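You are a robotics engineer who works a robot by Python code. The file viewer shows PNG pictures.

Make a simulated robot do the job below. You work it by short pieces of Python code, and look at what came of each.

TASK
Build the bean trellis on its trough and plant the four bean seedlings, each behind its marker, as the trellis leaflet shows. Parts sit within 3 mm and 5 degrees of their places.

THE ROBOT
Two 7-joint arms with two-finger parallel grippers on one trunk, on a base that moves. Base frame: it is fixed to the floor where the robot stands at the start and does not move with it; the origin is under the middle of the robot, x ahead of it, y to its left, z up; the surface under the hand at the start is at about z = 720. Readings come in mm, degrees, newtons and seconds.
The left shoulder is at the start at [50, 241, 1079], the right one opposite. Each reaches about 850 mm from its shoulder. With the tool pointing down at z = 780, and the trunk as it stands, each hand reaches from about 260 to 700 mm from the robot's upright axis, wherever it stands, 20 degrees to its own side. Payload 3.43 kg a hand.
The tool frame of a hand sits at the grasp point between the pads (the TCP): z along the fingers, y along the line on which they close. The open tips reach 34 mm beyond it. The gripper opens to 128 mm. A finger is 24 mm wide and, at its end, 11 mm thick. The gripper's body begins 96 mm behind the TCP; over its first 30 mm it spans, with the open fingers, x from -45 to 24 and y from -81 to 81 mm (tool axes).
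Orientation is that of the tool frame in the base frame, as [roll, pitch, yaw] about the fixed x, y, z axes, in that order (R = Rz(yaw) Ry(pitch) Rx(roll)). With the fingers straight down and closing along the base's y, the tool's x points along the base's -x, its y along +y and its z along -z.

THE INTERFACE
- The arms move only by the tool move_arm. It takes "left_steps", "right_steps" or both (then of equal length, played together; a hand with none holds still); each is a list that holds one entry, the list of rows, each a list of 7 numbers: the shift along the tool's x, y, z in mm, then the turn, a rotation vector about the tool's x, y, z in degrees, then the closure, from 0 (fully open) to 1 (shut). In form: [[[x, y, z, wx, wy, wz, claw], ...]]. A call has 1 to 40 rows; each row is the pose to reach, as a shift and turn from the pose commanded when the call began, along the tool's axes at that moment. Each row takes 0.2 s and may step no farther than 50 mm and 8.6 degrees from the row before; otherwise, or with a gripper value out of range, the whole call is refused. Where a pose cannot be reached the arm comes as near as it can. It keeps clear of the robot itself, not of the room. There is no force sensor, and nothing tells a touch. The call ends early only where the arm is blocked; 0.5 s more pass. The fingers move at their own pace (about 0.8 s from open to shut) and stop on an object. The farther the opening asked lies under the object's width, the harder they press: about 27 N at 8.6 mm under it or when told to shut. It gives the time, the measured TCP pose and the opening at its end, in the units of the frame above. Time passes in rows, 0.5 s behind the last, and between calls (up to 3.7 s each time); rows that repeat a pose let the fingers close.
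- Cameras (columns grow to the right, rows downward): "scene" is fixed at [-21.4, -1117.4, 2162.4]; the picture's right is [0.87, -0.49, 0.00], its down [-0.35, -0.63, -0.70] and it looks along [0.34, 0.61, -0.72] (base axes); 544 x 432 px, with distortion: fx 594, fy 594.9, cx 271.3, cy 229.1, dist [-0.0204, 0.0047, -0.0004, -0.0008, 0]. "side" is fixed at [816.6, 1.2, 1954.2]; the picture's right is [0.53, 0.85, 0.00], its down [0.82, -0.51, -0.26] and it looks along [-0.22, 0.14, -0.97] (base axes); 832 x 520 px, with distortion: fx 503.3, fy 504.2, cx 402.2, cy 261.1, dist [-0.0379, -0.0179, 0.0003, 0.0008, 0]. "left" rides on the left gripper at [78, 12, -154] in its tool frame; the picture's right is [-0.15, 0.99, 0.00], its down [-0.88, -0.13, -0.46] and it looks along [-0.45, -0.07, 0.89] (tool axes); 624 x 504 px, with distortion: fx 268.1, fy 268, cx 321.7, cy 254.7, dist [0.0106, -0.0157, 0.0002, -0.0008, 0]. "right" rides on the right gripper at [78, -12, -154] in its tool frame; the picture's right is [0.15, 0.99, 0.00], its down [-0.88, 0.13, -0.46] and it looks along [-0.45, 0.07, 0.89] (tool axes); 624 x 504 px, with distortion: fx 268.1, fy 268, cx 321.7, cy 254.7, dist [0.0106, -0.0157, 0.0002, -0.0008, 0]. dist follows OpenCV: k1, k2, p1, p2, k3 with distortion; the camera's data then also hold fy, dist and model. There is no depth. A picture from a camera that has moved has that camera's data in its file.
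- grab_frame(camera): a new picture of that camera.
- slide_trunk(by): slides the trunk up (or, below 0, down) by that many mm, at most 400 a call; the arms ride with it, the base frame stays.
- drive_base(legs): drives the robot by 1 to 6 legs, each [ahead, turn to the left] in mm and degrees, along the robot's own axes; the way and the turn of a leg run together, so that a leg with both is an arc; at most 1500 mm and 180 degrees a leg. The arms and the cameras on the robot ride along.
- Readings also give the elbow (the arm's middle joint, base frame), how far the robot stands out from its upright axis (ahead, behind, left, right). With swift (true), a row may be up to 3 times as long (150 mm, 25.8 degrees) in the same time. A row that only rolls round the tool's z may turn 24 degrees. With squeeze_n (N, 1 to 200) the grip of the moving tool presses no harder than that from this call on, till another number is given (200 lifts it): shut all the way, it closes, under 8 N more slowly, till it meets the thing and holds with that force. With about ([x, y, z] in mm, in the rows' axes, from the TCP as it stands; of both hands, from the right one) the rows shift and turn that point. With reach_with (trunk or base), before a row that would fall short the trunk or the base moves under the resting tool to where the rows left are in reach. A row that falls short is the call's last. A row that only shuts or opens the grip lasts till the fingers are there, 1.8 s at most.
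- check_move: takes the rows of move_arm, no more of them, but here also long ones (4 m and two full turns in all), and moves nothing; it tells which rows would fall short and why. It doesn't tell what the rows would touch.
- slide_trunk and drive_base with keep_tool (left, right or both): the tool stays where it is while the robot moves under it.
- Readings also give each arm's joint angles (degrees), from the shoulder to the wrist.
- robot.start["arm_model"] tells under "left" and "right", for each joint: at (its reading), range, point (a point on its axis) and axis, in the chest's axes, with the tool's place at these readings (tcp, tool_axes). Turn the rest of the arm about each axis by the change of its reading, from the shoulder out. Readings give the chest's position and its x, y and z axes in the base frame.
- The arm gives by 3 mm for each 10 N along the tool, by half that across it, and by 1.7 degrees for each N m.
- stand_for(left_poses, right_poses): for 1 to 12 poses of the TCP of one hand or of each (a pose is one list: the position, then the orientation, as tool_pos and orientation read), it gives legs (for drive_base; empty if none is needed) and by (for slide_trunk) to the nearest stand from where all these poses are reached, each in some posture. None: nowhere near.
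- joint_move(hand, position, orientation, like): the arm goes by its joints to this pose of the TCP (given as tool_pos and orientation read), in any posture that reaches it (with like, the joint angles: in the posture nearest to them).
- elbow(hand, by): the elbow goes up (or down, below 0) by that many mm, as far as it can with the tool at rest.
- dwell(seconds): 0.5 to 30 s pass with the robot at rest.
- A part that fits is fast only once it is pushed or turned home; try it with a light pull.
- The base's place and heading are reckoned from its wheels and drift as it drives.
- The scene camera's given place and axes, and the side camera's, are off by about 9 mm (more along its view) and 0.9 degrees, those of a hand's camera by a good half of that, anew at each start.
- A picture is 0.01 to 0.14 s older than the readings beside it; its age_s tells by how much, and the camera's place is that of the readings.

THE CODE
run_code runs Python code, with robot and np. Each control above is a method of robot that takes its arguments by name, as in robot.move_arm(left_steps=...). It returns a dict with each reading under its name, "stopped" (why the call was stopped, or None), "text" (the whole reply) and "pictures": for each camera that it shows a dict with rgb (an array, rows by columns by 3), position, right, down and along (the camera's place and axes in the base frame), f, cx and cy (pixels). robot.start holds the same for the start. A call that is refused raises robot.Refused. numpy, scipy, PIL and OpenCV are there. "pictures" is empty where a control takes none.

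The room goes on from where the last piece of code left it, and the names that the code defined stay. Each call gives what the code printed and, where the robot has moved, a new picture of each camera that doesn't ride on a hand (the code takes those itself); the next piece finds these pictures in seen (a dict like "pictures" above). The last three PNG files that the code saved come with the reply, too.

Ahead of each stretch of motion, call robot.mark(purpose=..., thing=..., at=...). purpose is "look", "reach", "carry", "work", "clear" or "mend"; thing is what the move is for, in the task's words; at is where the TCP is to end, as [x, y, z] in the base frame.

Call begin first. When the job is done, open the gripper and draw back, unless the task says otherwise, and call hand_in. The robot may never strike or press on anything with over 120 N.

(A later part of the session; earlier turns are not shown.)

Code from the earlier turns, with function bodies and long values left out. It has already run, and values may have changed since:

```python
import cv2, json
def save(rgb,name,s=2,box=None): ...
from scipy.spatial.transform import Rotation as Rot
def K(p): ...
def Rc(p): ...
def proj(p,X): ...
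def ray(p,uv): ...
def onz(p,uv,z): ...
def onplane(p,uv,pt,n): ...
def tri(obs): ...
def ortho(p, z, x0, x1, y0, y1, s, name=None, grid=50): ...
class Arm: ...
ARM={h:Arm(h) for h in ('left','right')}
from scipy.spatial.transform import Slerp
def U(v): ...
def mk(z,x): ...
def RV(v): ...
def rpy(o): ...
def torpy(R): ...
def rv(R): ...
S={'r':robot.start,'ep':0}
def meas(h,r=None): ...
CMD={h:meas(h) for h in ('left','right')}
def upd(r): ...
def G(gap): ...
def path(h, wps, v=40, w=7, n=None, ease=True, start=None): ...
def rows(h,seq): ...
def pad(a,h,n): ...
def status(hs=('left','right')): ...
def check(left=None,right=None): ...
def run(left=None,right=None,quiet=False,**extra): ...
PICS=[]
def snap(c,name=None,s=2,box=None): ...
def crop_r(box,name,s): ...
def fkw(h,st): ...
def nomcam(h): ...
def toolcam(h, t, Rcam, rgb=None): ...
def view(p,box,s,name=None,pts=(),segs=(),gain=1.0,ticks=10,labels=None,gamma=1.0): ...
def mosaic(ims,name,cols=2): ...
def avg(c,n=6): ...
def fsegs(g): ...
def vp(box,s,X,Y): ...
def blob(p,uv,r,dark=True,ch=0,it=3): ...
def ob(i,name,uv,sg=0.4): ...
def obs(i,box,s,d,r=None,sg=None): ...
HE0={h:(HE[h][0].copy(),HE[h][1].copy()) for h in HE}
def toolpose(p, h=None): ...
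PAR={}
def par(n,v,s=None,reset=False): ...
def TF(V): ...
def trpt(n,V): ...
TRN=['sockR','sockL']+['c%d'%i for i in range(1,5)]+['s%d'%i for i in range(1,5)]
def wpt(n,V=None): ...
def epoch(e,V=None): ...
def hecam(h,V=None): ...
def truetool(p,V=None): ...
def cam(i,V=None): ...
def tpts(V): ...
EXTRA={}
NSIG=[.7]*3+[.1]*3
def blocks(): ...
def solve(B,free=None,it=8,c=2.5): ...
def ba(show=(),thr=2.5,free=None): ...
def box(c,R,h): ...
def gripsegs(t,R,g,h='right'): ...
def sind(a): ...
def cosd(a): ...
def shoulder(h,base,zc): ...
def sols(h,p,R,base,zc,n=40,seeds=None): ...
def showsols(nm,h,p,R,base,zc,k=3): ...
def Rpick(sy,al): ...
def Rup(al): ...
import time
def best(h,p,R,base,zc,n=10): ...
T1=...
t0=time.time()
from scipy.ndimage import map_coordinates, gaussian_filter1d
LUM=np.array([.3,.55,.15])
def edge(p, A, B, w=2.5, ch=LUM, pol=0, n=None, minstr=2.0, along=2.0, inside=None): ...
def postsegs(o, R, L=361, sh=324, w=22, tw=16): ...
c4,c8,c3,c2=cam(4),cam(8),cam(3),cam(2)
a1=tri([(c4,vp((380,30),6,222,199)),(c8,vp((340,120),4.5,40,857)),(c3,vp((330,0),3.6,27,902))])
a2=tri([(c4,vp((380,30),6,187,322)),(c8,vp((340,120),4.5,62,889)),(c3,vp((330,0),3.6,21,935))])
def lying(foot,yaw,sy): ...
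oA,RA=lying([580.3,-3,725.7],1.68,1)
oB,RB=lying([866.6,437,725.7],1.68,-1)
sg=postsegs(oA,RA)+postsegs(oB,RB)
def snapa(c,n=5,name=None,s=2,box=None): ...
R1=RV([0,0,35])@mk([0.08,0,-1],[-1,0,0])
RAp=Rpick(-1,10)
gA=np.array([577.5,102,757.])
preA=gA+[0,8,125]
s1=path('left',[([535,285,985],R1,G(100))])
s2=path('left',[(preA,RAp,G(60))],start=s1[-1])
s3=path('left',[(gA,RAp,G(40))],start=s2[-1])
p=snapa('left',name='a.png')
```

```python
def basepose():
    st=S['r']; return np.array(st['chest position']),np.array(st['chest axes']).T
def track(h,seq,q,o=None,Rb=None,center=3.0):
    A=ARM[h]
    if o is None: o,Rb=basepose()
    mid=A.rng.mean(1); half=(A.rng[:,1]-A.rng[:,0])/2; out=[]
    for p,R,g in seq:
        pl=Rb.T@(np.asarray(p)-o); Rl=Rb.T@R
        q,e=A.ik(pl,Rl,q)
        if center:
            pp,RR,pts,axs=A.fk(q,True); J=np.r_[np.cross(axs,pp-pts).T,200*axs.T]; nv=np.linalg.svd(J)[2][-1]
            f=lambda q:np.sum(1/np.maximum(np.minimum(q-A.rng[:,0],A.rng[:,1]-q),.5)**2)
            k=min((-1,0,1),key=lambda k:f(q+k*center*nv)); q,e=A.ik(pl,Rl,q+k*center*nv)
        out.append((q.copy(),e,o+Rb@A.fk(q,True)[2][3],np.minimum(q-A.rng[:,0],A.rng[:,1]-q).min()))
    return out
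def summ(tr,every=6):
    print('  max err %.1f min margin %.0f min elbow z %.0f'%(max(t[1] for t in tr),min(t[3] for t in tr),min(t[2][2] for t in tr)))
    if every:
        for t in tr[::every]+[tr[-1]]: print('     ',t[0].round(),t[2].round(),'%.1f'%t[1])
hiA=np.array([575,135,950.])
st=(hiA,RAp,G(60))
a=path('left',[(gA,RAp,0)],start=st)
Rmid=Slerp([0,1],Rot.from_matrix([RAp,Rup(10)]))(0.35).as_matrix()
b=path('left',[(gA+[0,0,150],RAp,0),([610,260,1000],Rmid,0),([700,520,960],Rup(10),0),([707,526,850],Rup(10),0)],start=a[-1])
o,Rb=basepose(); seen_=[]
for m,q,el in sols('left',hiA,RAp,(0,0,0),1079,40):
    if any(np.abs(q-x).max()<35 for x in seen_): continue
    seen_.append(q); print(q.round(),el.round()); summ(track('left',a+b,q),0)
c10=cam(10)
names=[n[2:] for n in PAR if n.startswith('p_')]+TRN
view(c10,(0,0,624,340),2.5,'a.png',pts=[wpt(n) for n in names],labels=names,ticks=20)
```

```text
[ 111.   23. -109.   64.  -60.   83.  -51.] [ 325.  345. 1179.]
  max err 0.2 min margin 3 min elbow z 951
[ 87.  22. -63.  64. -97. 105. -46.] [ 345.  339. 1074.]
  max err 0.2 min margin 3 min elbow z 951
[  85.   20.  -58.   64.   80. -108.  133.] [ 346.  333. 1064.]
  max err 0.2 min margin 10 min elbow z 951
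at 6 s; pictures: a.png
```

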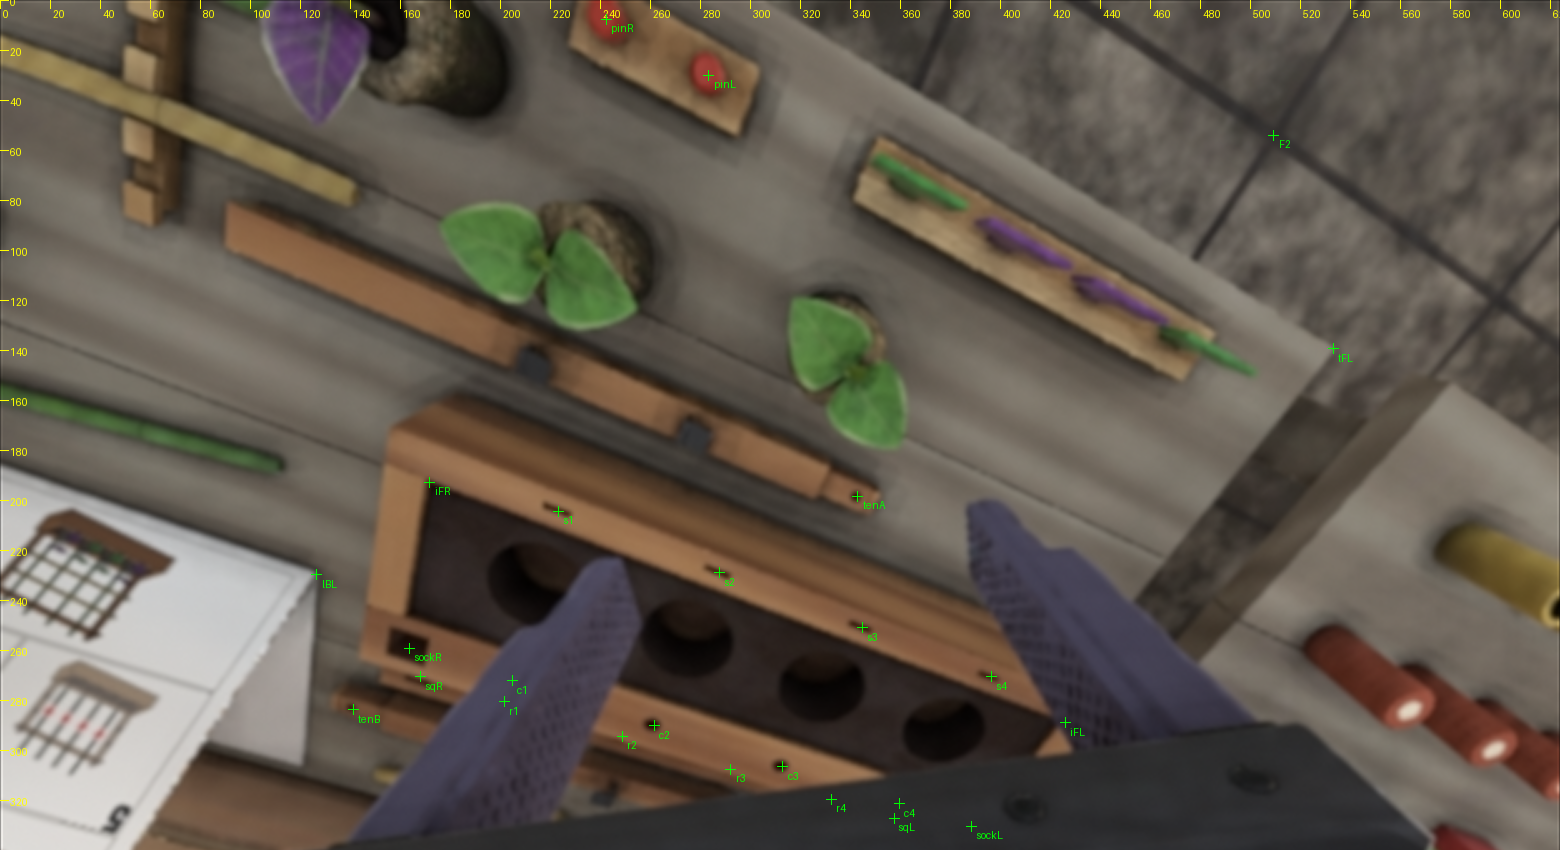

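```python
def rect(c,X,ax,ay,h,res=0.25,ch=None):
    s=np.arange(-h,h+1e-6,res); Q=X+s[:,None,None]*np.asarray(ax)+s[None,:,None]*np.asarray(ay)
    uv=proj(c,Q).astype(np.float32); a=np.asarray(c['rgb']).astype(np.float32)@(np.array([1,.3,0],np.float32) if ch is None else np.asarray(ch,np.float32))
    if uv.min()<1 or uv[...,0].max()>a.shape[1]-2 or uv[...,1].max()>a.shape[0]-2: return None,Q
    return cv2.remap(a,uv[...,0],uv[...,1],cv2.INTER_CUBIC),Q
def hole(c,X,h,ax=(1,0,0),ay=(0,1,0),it=3,ch=None):
    X=np.array(X,float)
    for _ in range(it):
        b,Q=rect(c,X,ax,ay,h,ch=ch)
        if b is None: return None
        n=len(b); m0=n//2; k=n//4; sub=cv2.GaussianBlur(b,(0,0),2)[m0-k:m0+k+1,m0-k:m0+k+1]; iy,ix=np.unravel_index(sub.argmin(),sub.shape)
        hi=np.percentile(b,72); lo=sub.min()
        m=(b<lo*.4+hi*.6).astype(np.uint8); nl,lab=cv2.connectedComponents(m); M=lab==lab[iy+m0-k,ix+m0-k]
        X=Q[M].mean(0)
    touch=M[0].any() or M[-1].any() or M[:,0].any() or M[:,-1].any()
    return X,M.sum()*.0625,touch,(hi-lo)/hi
def hsize(n): return 17 if n.startswith('sock') else 13.5 if n.startswith('sq') else 6 if n.startswith('ten') else 10.5
def auto(i,names,sg=0.25,verbose=True):
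    c=cam(i)
    for n in names:
        X=wpt(n); r=hole(c,X,hsize(n))
        if r is None: print('  ',n,'out'); continue
        if verbose: print('  ',n,'d',(r[0]-X)[:2],'area %.0f'%r[1],'TOUCH' if r[2] else '','%.2f'%r[3])
        if not r[2] and r[3]>.25: ob(i,n,proj(c,r[0]),sg)
auto(10,['sockR','s1','s2','s3','s4','c2','c3','tenA','tenB'])
ob(10,'lBL',(125.6,228.7),.7); ob(10,'tFL',(532.8,138.6),.8); ob(10,'F2',(510.3,54.3),.8); ob(10,'iFR',(170.7,192.3),.7)
auto(4,['sockR','s1','c1','c2','c3','sqR'],verbose=False); auto(3,['sockL','s3','s4','tenA'],verbose=False); auto(7,['sqR'])
auto(8,TRN+['sqR','sqL','r1','r2','r3','r4','tenA','tenB'],sg=.2,verbose=False)
ba(show=('he','tr','ztab','p_ten','p_sq','n'))
for q in ([111,23,-109,64,-60,83,-51],[111,23,-109,64,120,-83,129]):
    summ(track('left',a+b,np.array(q,float)),3)
```

```text
sockR d [-1.23 -1.36] area 436  0.82
   s1 d [-0.34 -1.34] area 64  0.50
   s2 d [-0.28 -1.31] area 65  0.52
   s3 d [-0.12 -1.94] area 69  0.52
   s4 d [ 0.45 -2.64] area 74  0.47
   c2 d [-0.43 -2.03] area 81  0.79
   c3 d [ 0.19 -2.19] area 80  0.81
   tenA d [ 0.34 -1.26] area 32  0.63
   tenB d [-1.05 -2.2 ] area 38  0.40
   sqR d [-0.02 -0.26] area 287  0.83
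rms 0.46 224
he_right [ 1.86 -1.33 -1.38  0.33 -0.55  0.52] +- [0.55 0.28 0.97 0.06 0.14 0.07]
he_left [-1.5   0.89 -5.17 -0.47 -0.79  0.67] +- [0.54 0.28 0.98 0.07 0.14 0.07]
he_side [-0.32 -0.53 -2.48 -0.21  0.15 -0.1 ] +- [2.91 2.41 1.99 0.11 0.15 0.08]
he_scene [ 5.79 -3.32  2.19  0.22 -0.56 -0.5 ] +- [4.78 3.59 4.99 0.12 0.17 0.09]
tr [744.11 330.07   1.61 798.41 194.97  90.05 120.07] +- [1.03 0.75 0.08 1.12 0.41 0.19 0.33]
trb [ 0.27 -0.04] +- [0.26 0.36]
ztab [715.17] +- [1.9]
p_sqR [831.   124.16 730.4 ] +- [1.23 0.72 1.27]
n2 [ 0.11 -0.18  0.19 -0.03 -0.01  0.04] +- [0.62 0.63 0.65 0.08 0.08 0.09]
p_tenA [570.39 346.32 736.75] +- [0.98 0.76 1.26]
n3 [ 0.61 -0.02 -0.04 -0.03 -0.04 -0.06] +- [0.56 0.58 0.6  0.07 0.08 0.07]
n4 [ 0.06 -0.16  0.08 -0.01 -0.05 -0.06] +- [0.52 0.54 0.53 0.07 0.08 0.07]
p_tenB [876.2   86.62 737.27] +- [1.33 0.7  1.38]
n7 [-0.72 -0.16 -0.55 -0.03  0.06  0.03] +- [0.58 0.61 0.61 0.09 0.1  0.08]
p_sqL [814.35 513.99 730.61] +- [1.28 1.53 2.33]
n10 [-0.12  0.57  0.3  -0.02 -0.04  0.06] +- [0.52 0.56 0.54 0.08 0.08 0.08]
  max err 0.2 min margin 3 min elbow z 951
      [ 108.   23. -108.   65.  -63.   81.  -50.] [ 329.  346. 1164.] 0.0
      [  95.   22. -106.   66.  -73.   72.  -48.] [ 345.  337. 1096.] 0.0
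      [  89.   20. -100.   64.  -79.   73.  -47.] [ 347.  331. 1069.] 0.0
      [ 102.   20. -100.   64.  -70.   82.  -46.] [ 342.  331. 1135.] 0.0
      [ 113.   24. -107.   72.  -75.   84.  -56.] [ 318.  351. 1189.] 0.0
      [ 116.   37. -105.   82.  -93.   83.  -70.] [ 287.  410. 1187.] 0.0
      [ 112.   50. -103.   92. -112.   75.  -83.] [ 251.  465. 1155.] 0.0
      [ 104.   63. -101.   94. -129.   57.  -99.] [ 206.  507. 1114.] 0.0
      [  92.   70.  -97.   86. -144.   29. -110.] [ 175.  525. 1081.] 0.1
      [  65.   68.  -70.   75. -160.    8. -116.] [ 171.  522. 1028.] 0.2
      [  42.   57.  -46.   63. -159.   -0. -133.] [181. 492. 951.] 0.0
      [  42.   57.  -46.   63. -159.   -0. -133.] [181. 492. 951.] 0.0
  max err 0.2 min margin 30 min elbow z 951
      [ 108.   23. -108.   65.  117.  -81.  130.] [ 329.  346. 1164.] 0.0
      [  95.   22. -106.   66.  107.  -72.  132.] [ 345.  337. 1096.] 0.0
      [  89.   20. -100.   64.  101.  -73.  133.] [ 347.  331. 1069.] 0.0
      [101.  21. -98.  64. 108. -83. 134.] [ 342.  332. 1130.] 0.0
      [ 112.   25. -105.   72.  103.  -85.  125.] [ 320.  352. 1184.] 0.0
      [ 116.   37. -105.   82.   87.  -83.  110.] [ 287.  410. 1187.] 0.0
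      [ 112.   50. -103.   92.   68.  -75.   97.] [ 251.  465. 1155.] 0.0
      [ 104.   63. -101.   94.   51.  -57.   81.] [ 206.  507. 1114.] 0.0
      [ 92.  70. -97.  86.  36. -29.  70.] [ 175.  525. 1081.] 0.1
      [ 68.  69. -76.  75.  10.  -7.  75.] [ 172.  523. 1035.] 0.0
      [ 42.  57. -46.  63.  -2.   0.  70.] [181. 492. 951.] 0.0
      [ 42.  57. -46.  63.  -2.   0.  70.] [181. 492. 951.] 0.0
at 6 s; pictures: none, as the robot has not moved
```

```python
def jmove(h,p,R,like=None):
    kw=dict(hand=h,position=[float(x) for x in p],orientation=[float(x) for x in torpy(R)])
    if like is not None: kw['like']=[float(x) for x in like]
    r=robot.joint_move(**kw); upd(r); CMD[h]=(np.array(p,float),R.copy())
    if r['stopped']: print('STOPPED',r['text']); CMD[h]=meas(h)
    status((h,)); return r
robot.mark(purpose='reach',thing='front post',at=gA.tolist())
try:
    r=jmove('left',hiA,RAp,[111,23,-109,64,120,-83,129])
    print(r['text'][:300])
    p=snapa('left',name='a.png'); print(p['id'])
except robot.Refused as e: print('refused',e)
```

```text
left tcp [574.  135.4 949.3] err [-1.   0.4 -0.7] rot err [0.1, -0.1, -0.17] gap 99.5 q [109.1, 23.8, -104.8, 64.4, 116.1, -84.9, 130.0] elb [326.0, 347.5, 1169.1]
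t 12.5 chest [-0.2, -0.2, 1078.2] base [1.3, -0.5, -0.0]
clock: 12.5
left_tool_pos: [574.0, 135.4, 949.3]
left_orientation: [-179.9, -9.9, -88.5]
left_finger_gap: 99.5
left_joint angles: [109.1, 23.8, -104.8, 64.4, 116.1, -84.9, 130.0]
left_elbow: [326.0, 347.5, 1169.1]
right_tool_pos: [762.0, -143.5, 945.3]
right_orientation: [179.7, 46.9, -178.7]
right_
11
at 12 s; pictures: scene, side, a.png
```

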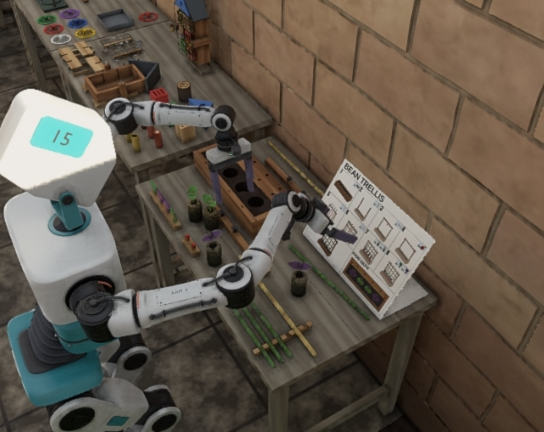

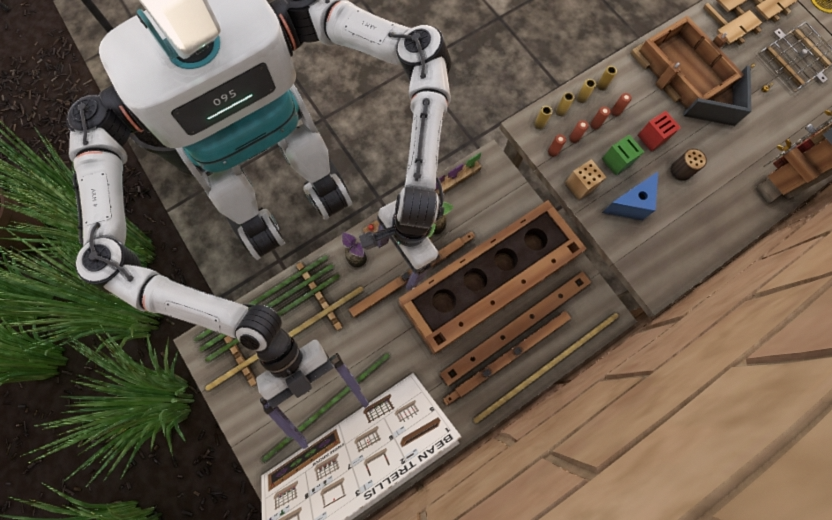

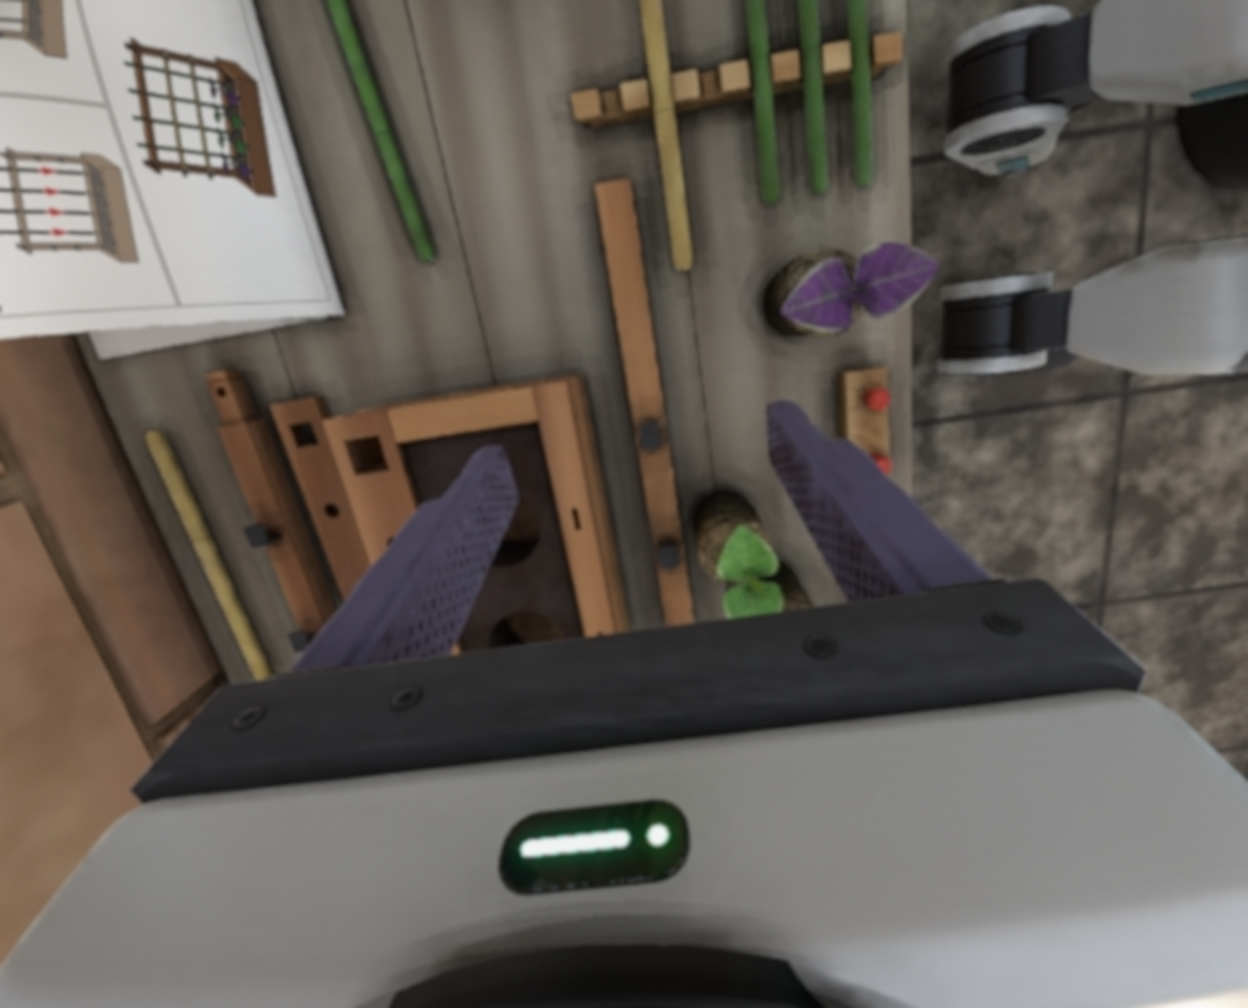

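```python
auto(11,['sockR','s1','sqR','r1','tenB'])
ob(11,'lBL',(172,157),.7); ob(11,'iFR',(268.5,211.3),.7)
def pdeps(i):
    p=PICS[i]; d=['he_'+p['cam']]
    if p['cam'] in HE0:
        par('n%d'%i,np.zeros(6),NSIG); d.append('n%d'%i)
        if p['ep']: d.append('ep%d'%p['ep'])
    return d
EDG={}
def addedge(i,name,fn,deps,t=(0,1),sg=0.25,camf=None,**kw):
    A,B=fn(PAR); c=camf(PAR) if camf else cam(i)
    sm=edge(c,A+(B-A)*t[0],A+(B-A)*t[1],**kw)
    if not sm: print('no edge',i,name); EXTRA.pop((i,name),None); return
    ts=np.array([t[0]+(t[1]-t[0])*s[0] for s in sm]); uv=np.array([s[1] for s in sm]); nn=np.array([s[2] for s in sm]); s_=sg*np.sqrt(max(1,len(sm)/2))
    def f(V):
        A,B=fn(V); c=camf(V) if camf else cam(i,V)
        return ((proj(c,A+(B-A)*ts[:,None])-uv)*nn).sum(1)/s_
    EXTRA[(i,name)]=(deps+pdeps(i),f); EDG[(i,name)]=(uv,s_)
def edgerep(pref=''):
    for k,(uv,s_) in EDG.items():
        if k in EXTRA and k[1].startswith(pref):
            r=EXTRA[k][1](PAR)*s_; print(k,len(r),'mean %.2f sd %.2f'%(r.mean(),r.std()))
par('pA',[581,-6,1.68,737],[5,5,2,5]); par('pdim',[22,2.5,352],[1,1,5])   # width, tenon step, foot to pin hole
def pA(V,l):
    x,y,yaw,z=V['pA']; return np.array([x,y,z])+RV([0,0,yaw])@np.array(l,float)
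def pAe(s): return lambda V:(pA(V,[s*V['pdim'][0]/2,0,0]),pA(V,[s*V['pdim'][0]/2,325,0]))
def pAf(V): return pA(V,[-8,0,0]),pA(V,[8,0,0])
EXTRA['tenA']=(['pA','pdim','p_tenA'],lambda V:(pA(V,[0,V['pdim'][2],-V['pdim'][1]])-V['p_tenA'])/np.array([.3,.3,.3]))
EXTRA['ptab']=(['pA','pdim','ztab'],lambda V:np.array([V['pA'][3]-V['pdim'][0]-V['ztab'][0]])/.2)
for it in range(2):
    for i,tr_ in ((4,[(0.02,.36)]),(8,[(.02,.42),(.85,.98)]),(10,[(.02,.42),(.85,.98)]),(11,[(.02,.42)]),(3,[(.02,.25)])):
        for k,t in enumerate(tr_):
            for s in (1,-1): addedge(i,'pA%d%d'%(s,k),pAe(s),['pA','pdim'],t=t,pol=1,ch=np.array([1,0,-.3]),inside=[-s,0,0],w=2.5-it)
        addedge(i,'pAf',pAf,['pA','pdim'],pol=1,ch=np.array([1,0,-.3]),inside=[0,1,0],w=2.5-it)
    ba(show=('he','tr','ztab','pA','pdim','p_tenA') if it else ())
edgerep('pA')
```

```text
sockR d [-2.43 -0.7 ] area 455  0.82
   s1 d [-1.64 -0.5 ] area 60  0.56
   sqR d [-2.54 -0.73] area 270  0.83
   r1 d [-2.27 -0.76] area 95  0.86
   tenB d [-2.66 -0.87] area 31  0.71
rms 0.39 386
rms 0.39 387
he_right [ 1.9  -1.29 -2.25  0.35 -0.47  0.53] +- [0.5  0.26 0.79 0.06 0.11 0.07]
he_left [-1.47  0.89 -6.01 -0.47 -0.73  0.66] +- [0.48 0.26 0.8  0.06 0.1  0.06]
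he_side [-0.39 -0.39 -2.42 -0.23  0.2  -0.12] +- [2.69 2.3  1.85 0.11 0.13 0.07]
he_scene [ 7.35 -2.07  2.13  0.22 -0.47 -0.52] +- [4.55 3.47 4.92 0.12 0.16 0.09]
tr [743.16 329.78   1.59 798.73 194.92  90.02 119.94] +- [0.73 0.64 0.08 1.01 0.37 0.18 0.3 ]
trb [0.3  0.12] +- [0.25 0.33]
ztab [718.] +- [1.06]
p_tenA [569.55 346.04 737.47] +- [0.67 0.67 1.08]
pA [579.57  -6.65   1.63 740.06] +- [0.64 0.44 0.07 1.01]
pdim [ 22.03   2.58 352.83] +- [0.14 0.63 0.69]
(4, 'pA10') 14 mean -0.13 sd 0.06
(4, 'pA-10') 14 mean -0.21 sd 0.06
(4, 'pAf') 3 mean -0.04 sd 0.06
(8, 'pA10') 10 mean 0.04 sd 0.06
(8, 'pA-10') 10 mean 0.04 sd 0.08
(8, 'pA11') 3 mean -0.03 sd 0.08
(8, 'pA-11') 3 mean -0.02 sd 0.03
(8, 'pAf') 1 mean -0.03 sd 0.00
(10, 'pA10') 14 mean 0.01 sd 0.08
(10, 'pA-10') 14 mean 0.03 sd 0.12
(10, 'pA11') 5 mean 0.12 sd 0.03
(10, 'pA-11') 5 mean 0.13 sd 0.03
(10, 'pAf') 2 mean 0.00 sd 0.03
(11, 'pA10') 14 mean 0.11 sd 0.11
(11, 'pA-10') 14 mean 0.17 sd 0.13
(11, 'pAf') 2 mean 0.02 sd 0.08
(3, 'pA10') 8 mean -0.14 sd 0.11
(3, 'pA-10') 8 mean -0.11 sd 0.08
(3, 'pAf') 1 mean 0.06 sd 0.00
at 12 s; pictures: none, as the robot has not moved
```

```python
def okcheck(left=None,right=None):
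    kw={}; n=max(len(left or []),len(right or []))
    if left: kw['left_steps']=[rows('left',pad(left,'left',n))[:40]]
    if right: kw['right_steps']=[rows('right',pad(right,'right',n))[:40]]
    r=robot.check_move(**kw); ok=r['text'].startswith('every row')
    if not ok: print('CHECK:',r['text'])
    return ok
def go(left=None,right=None,**kw):
    if not okcheck(left,right): raise RuntimeError('out of reach, nothing moved')
    ok=run(left,right,**kw)
    if not ok: raise RuntimeError('stopped')
YAW=PAR['tr'][2]; RT=RV([0,0,YAW])
RAp=Rpick(-1,10); gA=pA(PAR,[0,108,0]); gA[2]=757.3; print(gA)
s=path('left',[(gA+[0,3,45],RAp,G(38))])
go(left=s)
p=snapa('left',name='a.png'); print(p['id']); snapa('side'); snapa('scene')
```

```text
[576.51 101.31 757.3 ]
left tcp [576.9 103.9 800.8] err [ 0.39 -0.41 -1.5 ] rot err [0.21, -0.19, -0.05] gap 37.8 q [95.5, 20.1, -109.5, 65.3, 109.7, -69.4, 132.3] elb [346.7, 328.7, 1100.8]
t 13.8 chest [-0.2, 0.1, 1079.0] base [1.3, -0.5, -0.0]
12
at 14 s; pictures: scene, side, a.png
```

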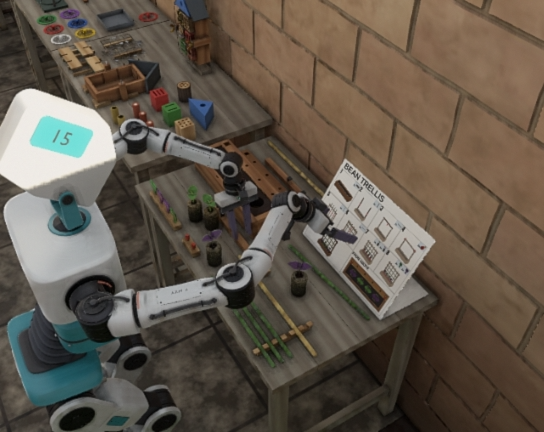

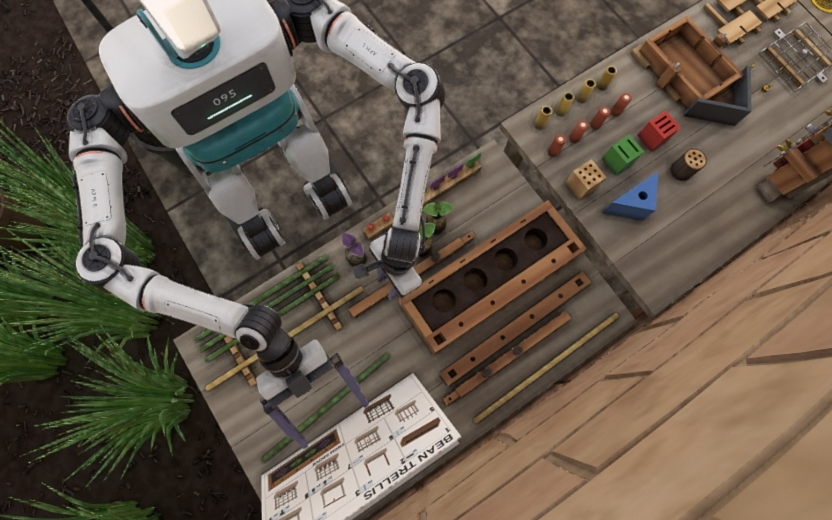

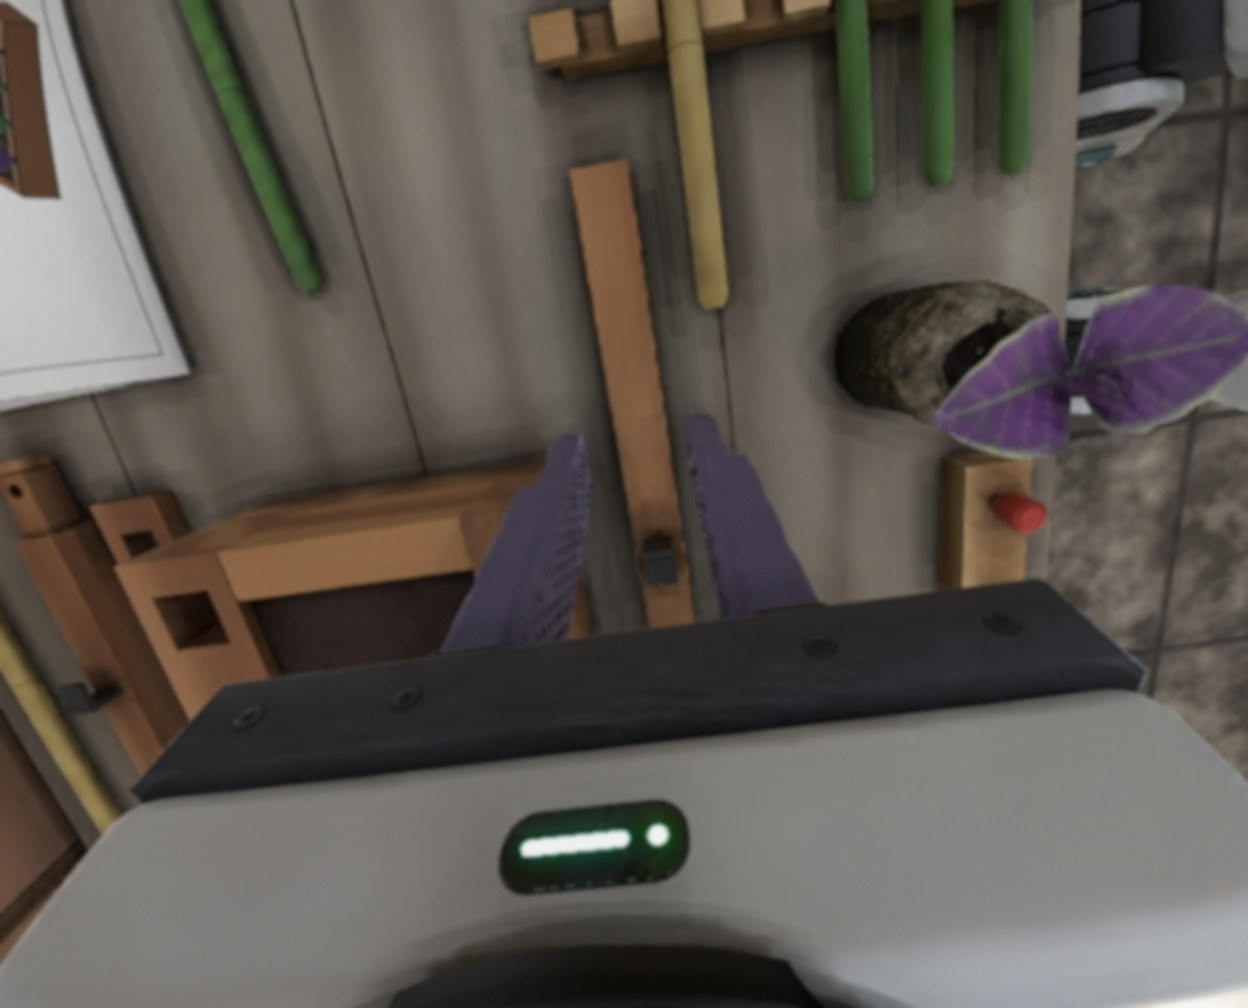

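```python
auto(12,['sockR','tenB'])
ob(12,'lBL',(94.8,186.7),.7)
for it in range(2):
    for s in (1,-1): addedge(12,'pA%d0'%s,pAe(s),['pA','pdim'],t=(.02,.42),pol=1,ch=np.array([1,0,-.3]),inside=[-s,0,0],w=3-it)
    addedge(12,'pAf',pAf,['pA','pdim'],pol=1,ch=np.array([1,0,-.3]),inside=[0,1,0],w=3-it)
    ba(show=('he_l','tr','ztab','pA','pdim','n1') if it else ())
def offs(i):
    p=PICS[i]; h=p['cam']; t,R=truetool(p); return t-p['cmd'][h][0], R@p['cmd'][h][1].T
for i in (3,4,7,2,10,11,12):
    p=PICS[i]; h=p['cam']; t,R=truetool(p); d,Rd=offs(i); m=p['tool'][h]; f=fkw(h,p['state']); tcm=p['raw']['position']-Rc(p['raw']).T@HE0[h][1]@HE0[h][0]
    print(i,h,'true-cmd',d,rv(Rd),'true-meas',t-m[0],'true-fk',t-f[0],'true-cam',t-tcm)
tc=toolcam('left',*hecam('left'),PICS[12]['rgb'])
t,R=truetool(PICS[12]); print('post in tool',R.T@(pA(PAR,[0,108,0])-t),R.T@(pA(PAR,[0,0,0])-t))
view(tc,(260,190,390,290),10,'a.png',segs=fsegs(37.8+.6),gamma=.7)
```

```text
sockR d [-1.18 -0.6 ] area 463  0.85
   tenB out
rms 0.39 423
rms 0.39 423
he_left [-1.5   0.9  -6.25 -0.47 -0.7   0.67] +- [0.47 0.25 0.74 0.06 0.1  0.06]
tr [742.87 329.6    1.58 798.79 194.9   90.   119.91] +- [0.64 0.6  0.08 0.94 0.35 0.17 0.29]
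trb [0.32 0.2 ] +- [0.25 0.32]
ztab [718.16] +- [0.98]
n10 [-0.47  0.59 -0.01  0.01  0.    0.03] +- [0.44 0.49 0.44 0.07 0.07 0.06]
pA [579.23  -6.79   1.61 740.33] +- [0.51 0.4  0.07 0.94]
pdim [ 22.14   2.66 352.8 ] +- [0.12 0.63 0.68]
n11 [ 0.54  0.24 -0.12  0.03 -0.02  0.07] +- [0.45 0.46 0.48 0.09 0.08 0.07]
n12 [ 0.44  0.25  0.11  0.01 -0.03  0.01] +- [0.45 0.4  0.46 0.09 0.09 0.07]
3 right true-cmd [0.88 0.61 0.43] [-0.05 -0.05 -0.06] true-meas [0.88 0.61 0.43] true-fk [ 0.09 -0.45 -0.24] true-cam [ 0.56 -1.    2.05]
4 right true-cmd [ 0.76  0.1  -0.38] [ 0.05  0.07 -0.01] true-meas [-0.04 -0.3  -0.48] true-fk [-0.55 -0.59  0.9 ] true-cam [-0.52 -0.41 -0.04]
7 right true-cmd [ 1.03  0.95 -0.07] [0.15 0.27 0.13] true-meas [-1.07 -0.75 -0.47] true-fk [-0.65  0.24 -0.64] true-cam [-0.23  0.2  -1.01]
2 left true-cmd [ 0.01 -0.14 -0.01] [-0.04  0.01 -0.01] true-meas [ 0.01 -0.14 -0.01] true-fk [ 0.22 -0.67  0.36] true-cam [-1.78 -0.43  1.4 ]
10 left true-cmd [-0.68  0.21 -0.63] [-0.1   0.2  -0.01] true-meas [-1.28  1.31 -0.83] true-fk [ 0.34 -0.13  0.8 ] true-cam [ 0.36 -0.03  0.74]
11 left true-cmd [ 0.14  0.56 -0.06] [ 0.09 -0.19 -0.03] true-meas [1.14 0.16 0.64] true-fk [-0.06  0.31 -0.87] true-cam [-0.45 -0.02 -0.29]
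12 left true-cmd [ 0.63  0.38 -0.93] [ 0.18 -0.22  0.02] true-meas [0.24 0.79 0.57] true-fk [ 0.65 -0.3  -0.34] true-cam [ 0.29 -0.13  0.31]
post in tool [-6.97  1.29 60.73] [99.44  1.27 79.16]
at 14 s; pictures: a.png
```

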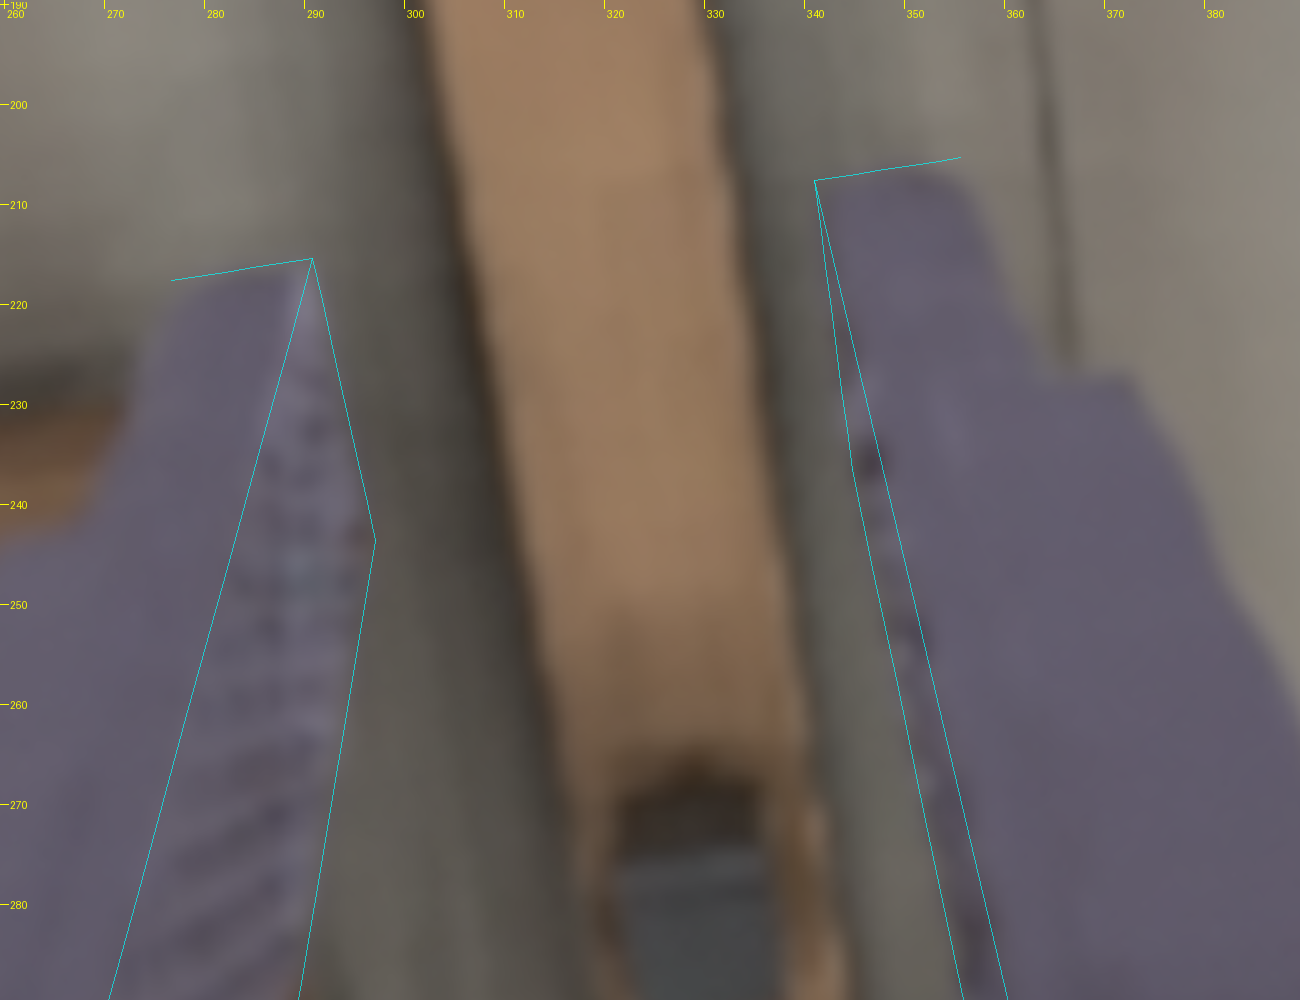

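```python
def toolpose(p,h=None):
    h=h or p['cam']; a=p['tool'][h]; b=fkw(h,p['state']); ts=[a[0],b[0]]; Rs=[a[1],b[1]]
    if h==p['cam'] and p['id']>3:
        Rk=Rc(p['raw']).T@HE0[h][1]; ts.append(p['raw']['position']-Rk@HE0[h][0]); Rs.append(Rk)
    return np.mean(ts,0), Rot.from_matrix(Rs).mean().as_matrix()
OFF={'left':(np.zeros(3),np.eye(3)),'right':(np.zeros(3),np.eye(3))}
def setoff(i): OFF[PICS[i]['cam']]=offs(i)
def tocmd(h,p,R):
    # true world pose -> commanded pose, local offset after epoch transform
    te,Re=epoch(S['ep']); d,Rd=OFF[h]; return Re.T@(np.array(p,float)-d-te), Re.T@Rd.T@R
def offs(i):
    p=PICS[i]; h=p['cam']; t,R=truetool(p); te,Re=epoch(p['ep']); return t-(Re@p['cmd'][h][0]+te), R@(Re@p['cmd'][h][1]).T
def W(h,p,R,g=None): return (*tocmd(h,p,R),g)
def now(h):
    te,Re=epoch(S['ep']); d,Rd=OFF[h]; return Re@CMD[h][0]+te+d, Rd@Re@CMD[h][1]
def hold(seq,g,n=1): return list(seq)+[(seq[-1][0],seq[-1][1],g)]*n
setoff(12)
RAp=RV([0,0,PAR['pA'][2]])@mk([0,-sind(10),-cosd(10)],[0,-1,0]); gA=pA(PAR,[0,108,0]); gA[2]=757.5
s=hold(path('left',[W('left',gA,RAp,G(36))],v=20),1.0,1)
go(left=s)
p=snapa('left',name='a.png'); print(p['id'])
```

```text
left tcp [574.9 101.6 758.3] err [-0.66  0.82 -0.13] rot err [-0.13, 0.16, -0.07] gap 21.0 q [90.5, 18.7, -109.5, 62.6, 107.9, -66.4, 131.0] elb [349.9, 324.0, 1073.2]
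t 15.5 chest [-0.3, 0.1, 1079.0] base [1.3, -0.5, -0.0]
15
at 16 s; pictures: scene, side, a.png
```

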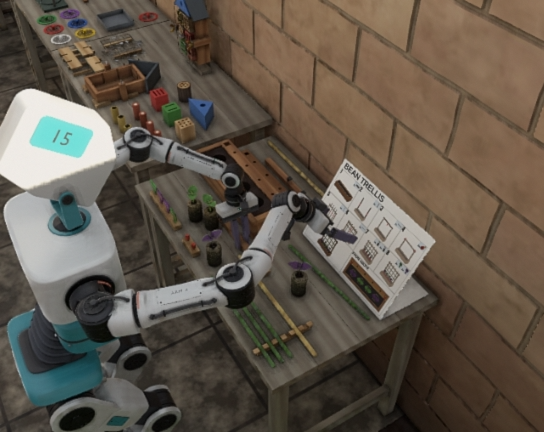

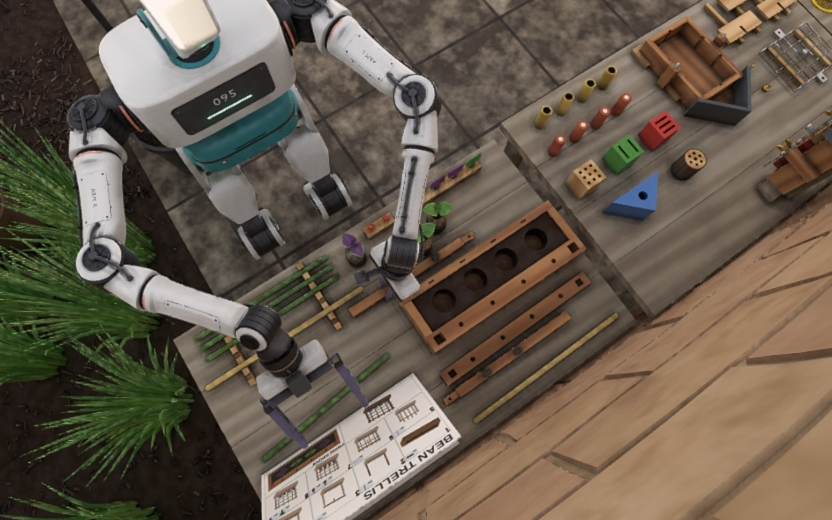

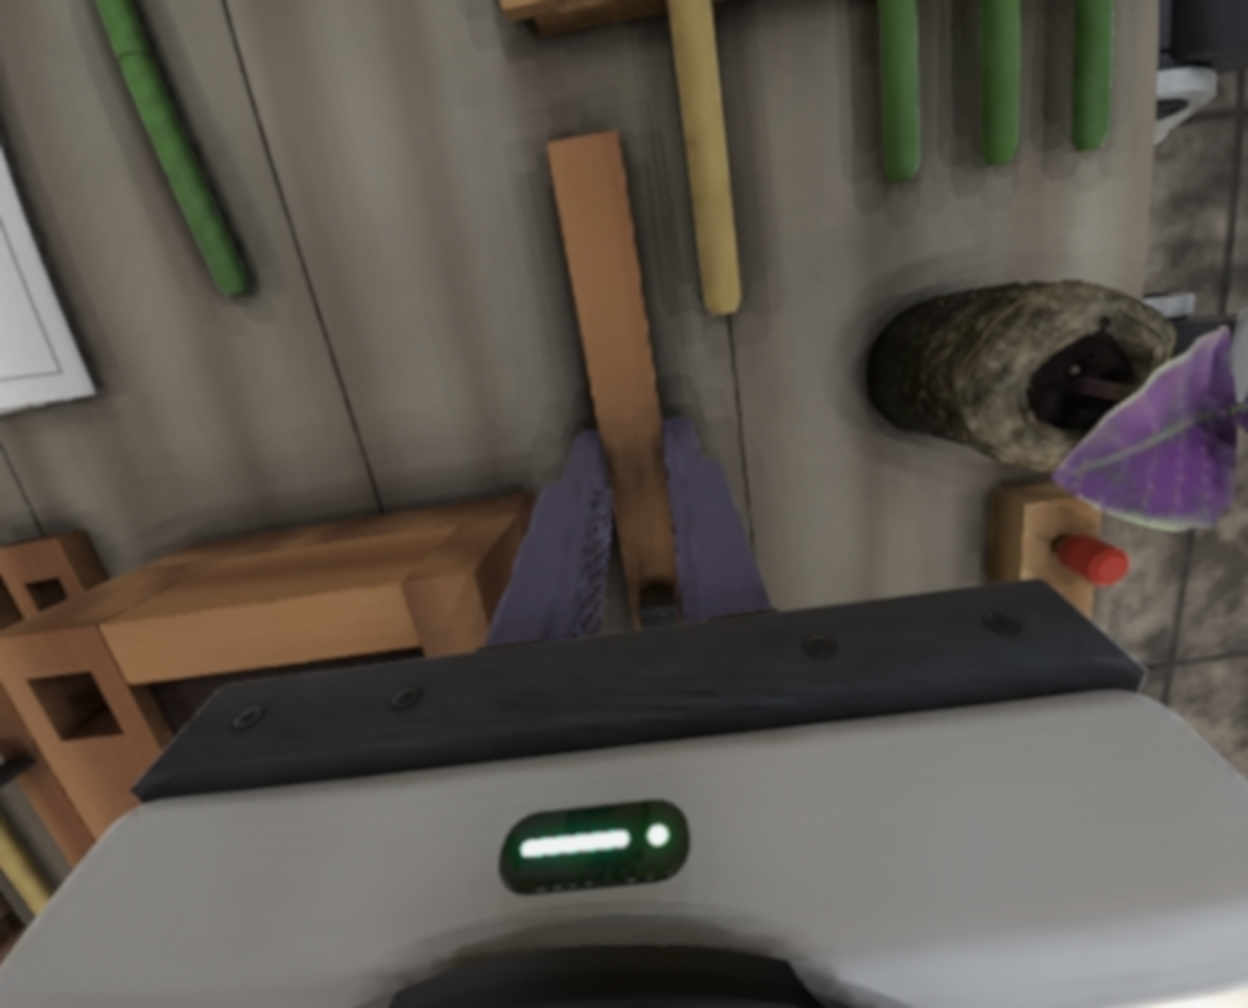

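```python
auto(15,['sockR']); ob(15,'lBL',(48.3,196.6),.7)
ba(show=('n15',))
t,R=truetool(PICS[15])
def Rpost_lying(yaw,sy): return lying([0,0,0],yaw,sy)[1]
foot=pA(PAR,[0,0,-11]); Rp=Rpost_lying(PAR['pA'][2],1)
print('foot in tool',R.T@(foot-t)); 
def Rnom(al): return mk([cosd(al),0,-sind(al)],[0,0,-1]).T   # post axes in tool
print('rot vs nominal',rv(R.T@Rp@Rnom(10).T))
f0=R.T@(foot-t); 
par('hA',[f0[0],0,f0[2],0,0,0],[3,1,1,.7,1,.7],reset=True)
def inhand(n,al,V=None):
    V=V or PAR; d=V[n]; return d[:3].copy(), RV(d[3:])@Rnom(al)
def tcam(i): 
    h=PICS[i]['cam']; return lambda V:toolcam(h,*hecam(h,V),PICS[i]['rgb'])
def hand_edges(i,n,al,top=90,w=3,bot=4):
    def e(s): 
        def fn(V):
            o,R=inhand(n,al,V); hw=V['pdim'][0]/2; return o+R@[-hw,s*hw,bot],o+R@[-hw,s*hw,top]
        return fn
    def ft(V):
        o,R=inhand(n,al,V); hw=V['pdim'][0]/2; return o+R@[-hw,-8,0],o+R@[-hw,8,0]
    o,R=inhand(n,al)
    for s in (1,-1): addedge(i,n+'e%d'%s,e(s),[n,'pdim'],camf=tcam(i),pol=1,ch=np.array([1,0,-.3]),inside=R@[0,-s,0],w=w)
    addedge(i,n+'f',ft,[n,'pdim'],camf=tcam(i),pol=1,ch=np.array([1,0,-.3]),inside=R@[0,0,1],w=w)
hand_edges(15,'hA',10); ba(show=('hA',),free=['hA']); hand_edges(15,'hA',10,w=2); ba(show=('hA',),free=['hA']); edgerep('hA')
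def tool_for(foot,Rpost,n,al):
    o,R=inhand(n,al); Rt=Rpost@R.T; return np.array(foot)-Rt@o,Rt
YAW=PAR['tr'][2]; RT=RV([0,0,YAW])
sock=wpt('sockL'); pv,Rv=tool_for(sock+[-4,0,30],RT,'hA',10); print(sock,pv)
t,R=now('left')
Rmid=Slerp([0,1],Rot.from_matrix([R,Rv]))([.3,.85]).as_matrix()
s=path('left',[W('left',t+[0,0,60],R),W('left',t+[5,10,160],R),W('left',[620,240,1010],Rmid[0]),W('left',[695,470,990],Rmid[1]),W('left',pv,Rv)],v=36,w=6.5)
print(len(s)); summ(track('left',s,np.array(S['r']['left_joint angles'])),4); okcheck(left=s)
```

```text
sockR out
rms 0.39 425
n15 [ 0.19 -0.12  0.2  -0.01 -0.02 -0.  ] +- [0.62 0.54 0.62 0.1  0.1  0.09]
foot in tool [101.3   -0.97  48.01]
rot vs nominal [ 0.37 -0.28 -0.08]
rms 0.39 458
hA [101.18  -0.07  47.36   0.17  -0.55   0.08] +- [0.2  0.21 0.85 0.67 0.88 0.22]
rms 0.39 458
hA [101.18  -0.07  47.36   0.17  -0.56   0.08] +- [0.2  0.21 0.85 0.67 0.88 0.22]
(15, 'hAe1') 14 mean 0.12 sd 0.19
(15, 'hAe-1') 14 mean 0.12 sd 0.09
(15, 'hAf') 5 mean -0.00 sd 0.17
[737.43 524.47 798.77] [705.43 523.78 936.92]
24
  max err 0.2 min margin 28 min elbow z 1031
      [  92.   20. -107.   64.  107.  -69.  132.] [ 348.  327. 1082.] 0.0
      [ 104.   21. -100.   63.  111.  -84.  132.] [ 339.  332. 1145.] 0.0
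      [ 116.   27. -106.   69.  100.  -86.  114.] [ 309.  365. 1198.] 0.0
      [ 114.   41. -103.   83.   77.  -79.   99.] [ 277.  430. 1174.] 0.0
      [ 105.   56. -100.   90.   54.  -62.   82.] [ 232.  489. 1126.] 0.0
      [ 91.  68. -94.  85.  36. -30.  68.] [ 185.  521. 1080.] 0.1
      [ 67.  68. -75.  73.  12.  -7.  73.] [ 176.  521. 1031.] 0.2
at 16 s; pictures: scene, side
```

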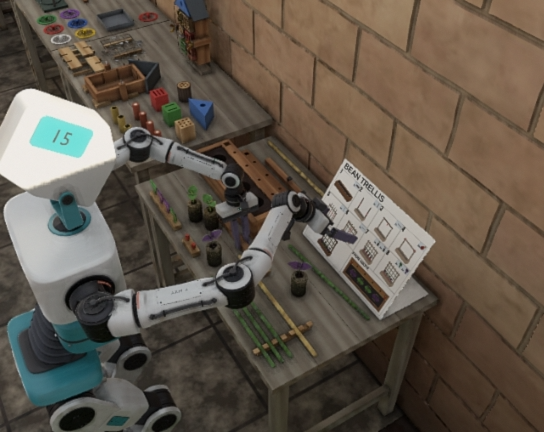

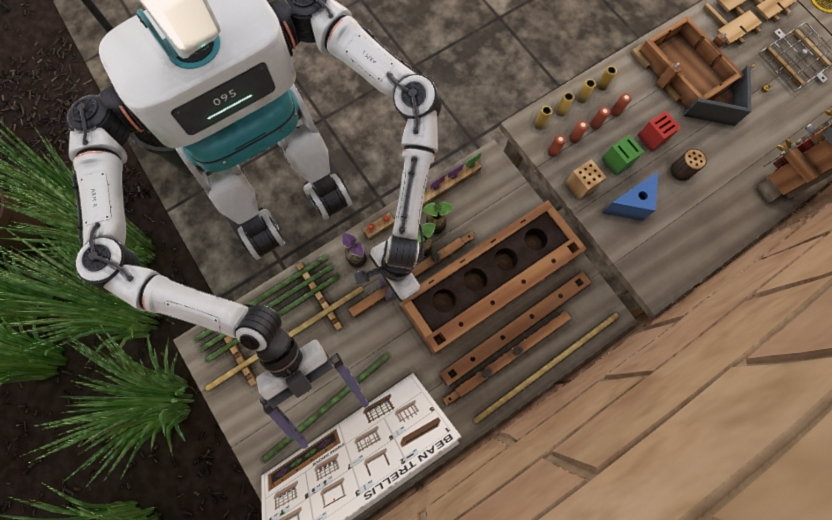

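```python
robot.mark(purpose='carry',thing='front post to the left socket',at=(pv+[4,0,-85]).round().tolist())
t,R=now('left')
go(left=path('left',[W('left',t+[0,0,60],R),W('left',t+[5,8,140],R)],v=30))
p=snapa('left',name='a.png'); print(p['id'])
old=PAR['hA'].copy()
par('hA2',old,[3,1,3,.7,2,.7],reset=True)
hand_edges(p['id'],'hA2',10,w=5); ba(show=(),free=['hA2']); hand_edges(p['id'],'hA2',10,w=2); ba(show=('hA2',),free=['hA2']); edgerep('hA2'); print(old)
```

```text
left tcp [578.7 109.  897.6] err [-1.86  0.22 -0.83] rot err [-0.13, 0.16, -0.07] gap 21.0 q [103.9, 20.4, -106.0, 63.2, 114.6, -79.7, 131.0] elb [339.4, 330.1, 1142.4]
t 17.2 chest [0.2, 1.1, 1078.5] base [1.3, -0.5, -0.0]
16
rms 0.43 488
rms 0.43 488
hA2 [101.77   0.13  48.81   0.07   1.56   0.59] +- [0.25 0.23 1.65 0.68 1.57 0.24]
(16, 'hA2e1') 14 mean -0.04 sd 0.58
(16, 'hA2e-1') 14 mean -0.04 sd 0.59
(16, 'hA2f') 2 mean 0.00 sd 0.05
[101.18  -0.07  47.36   0.17  -0.56   0.08]
at 17 s; pictures: scene, side, a.png
```

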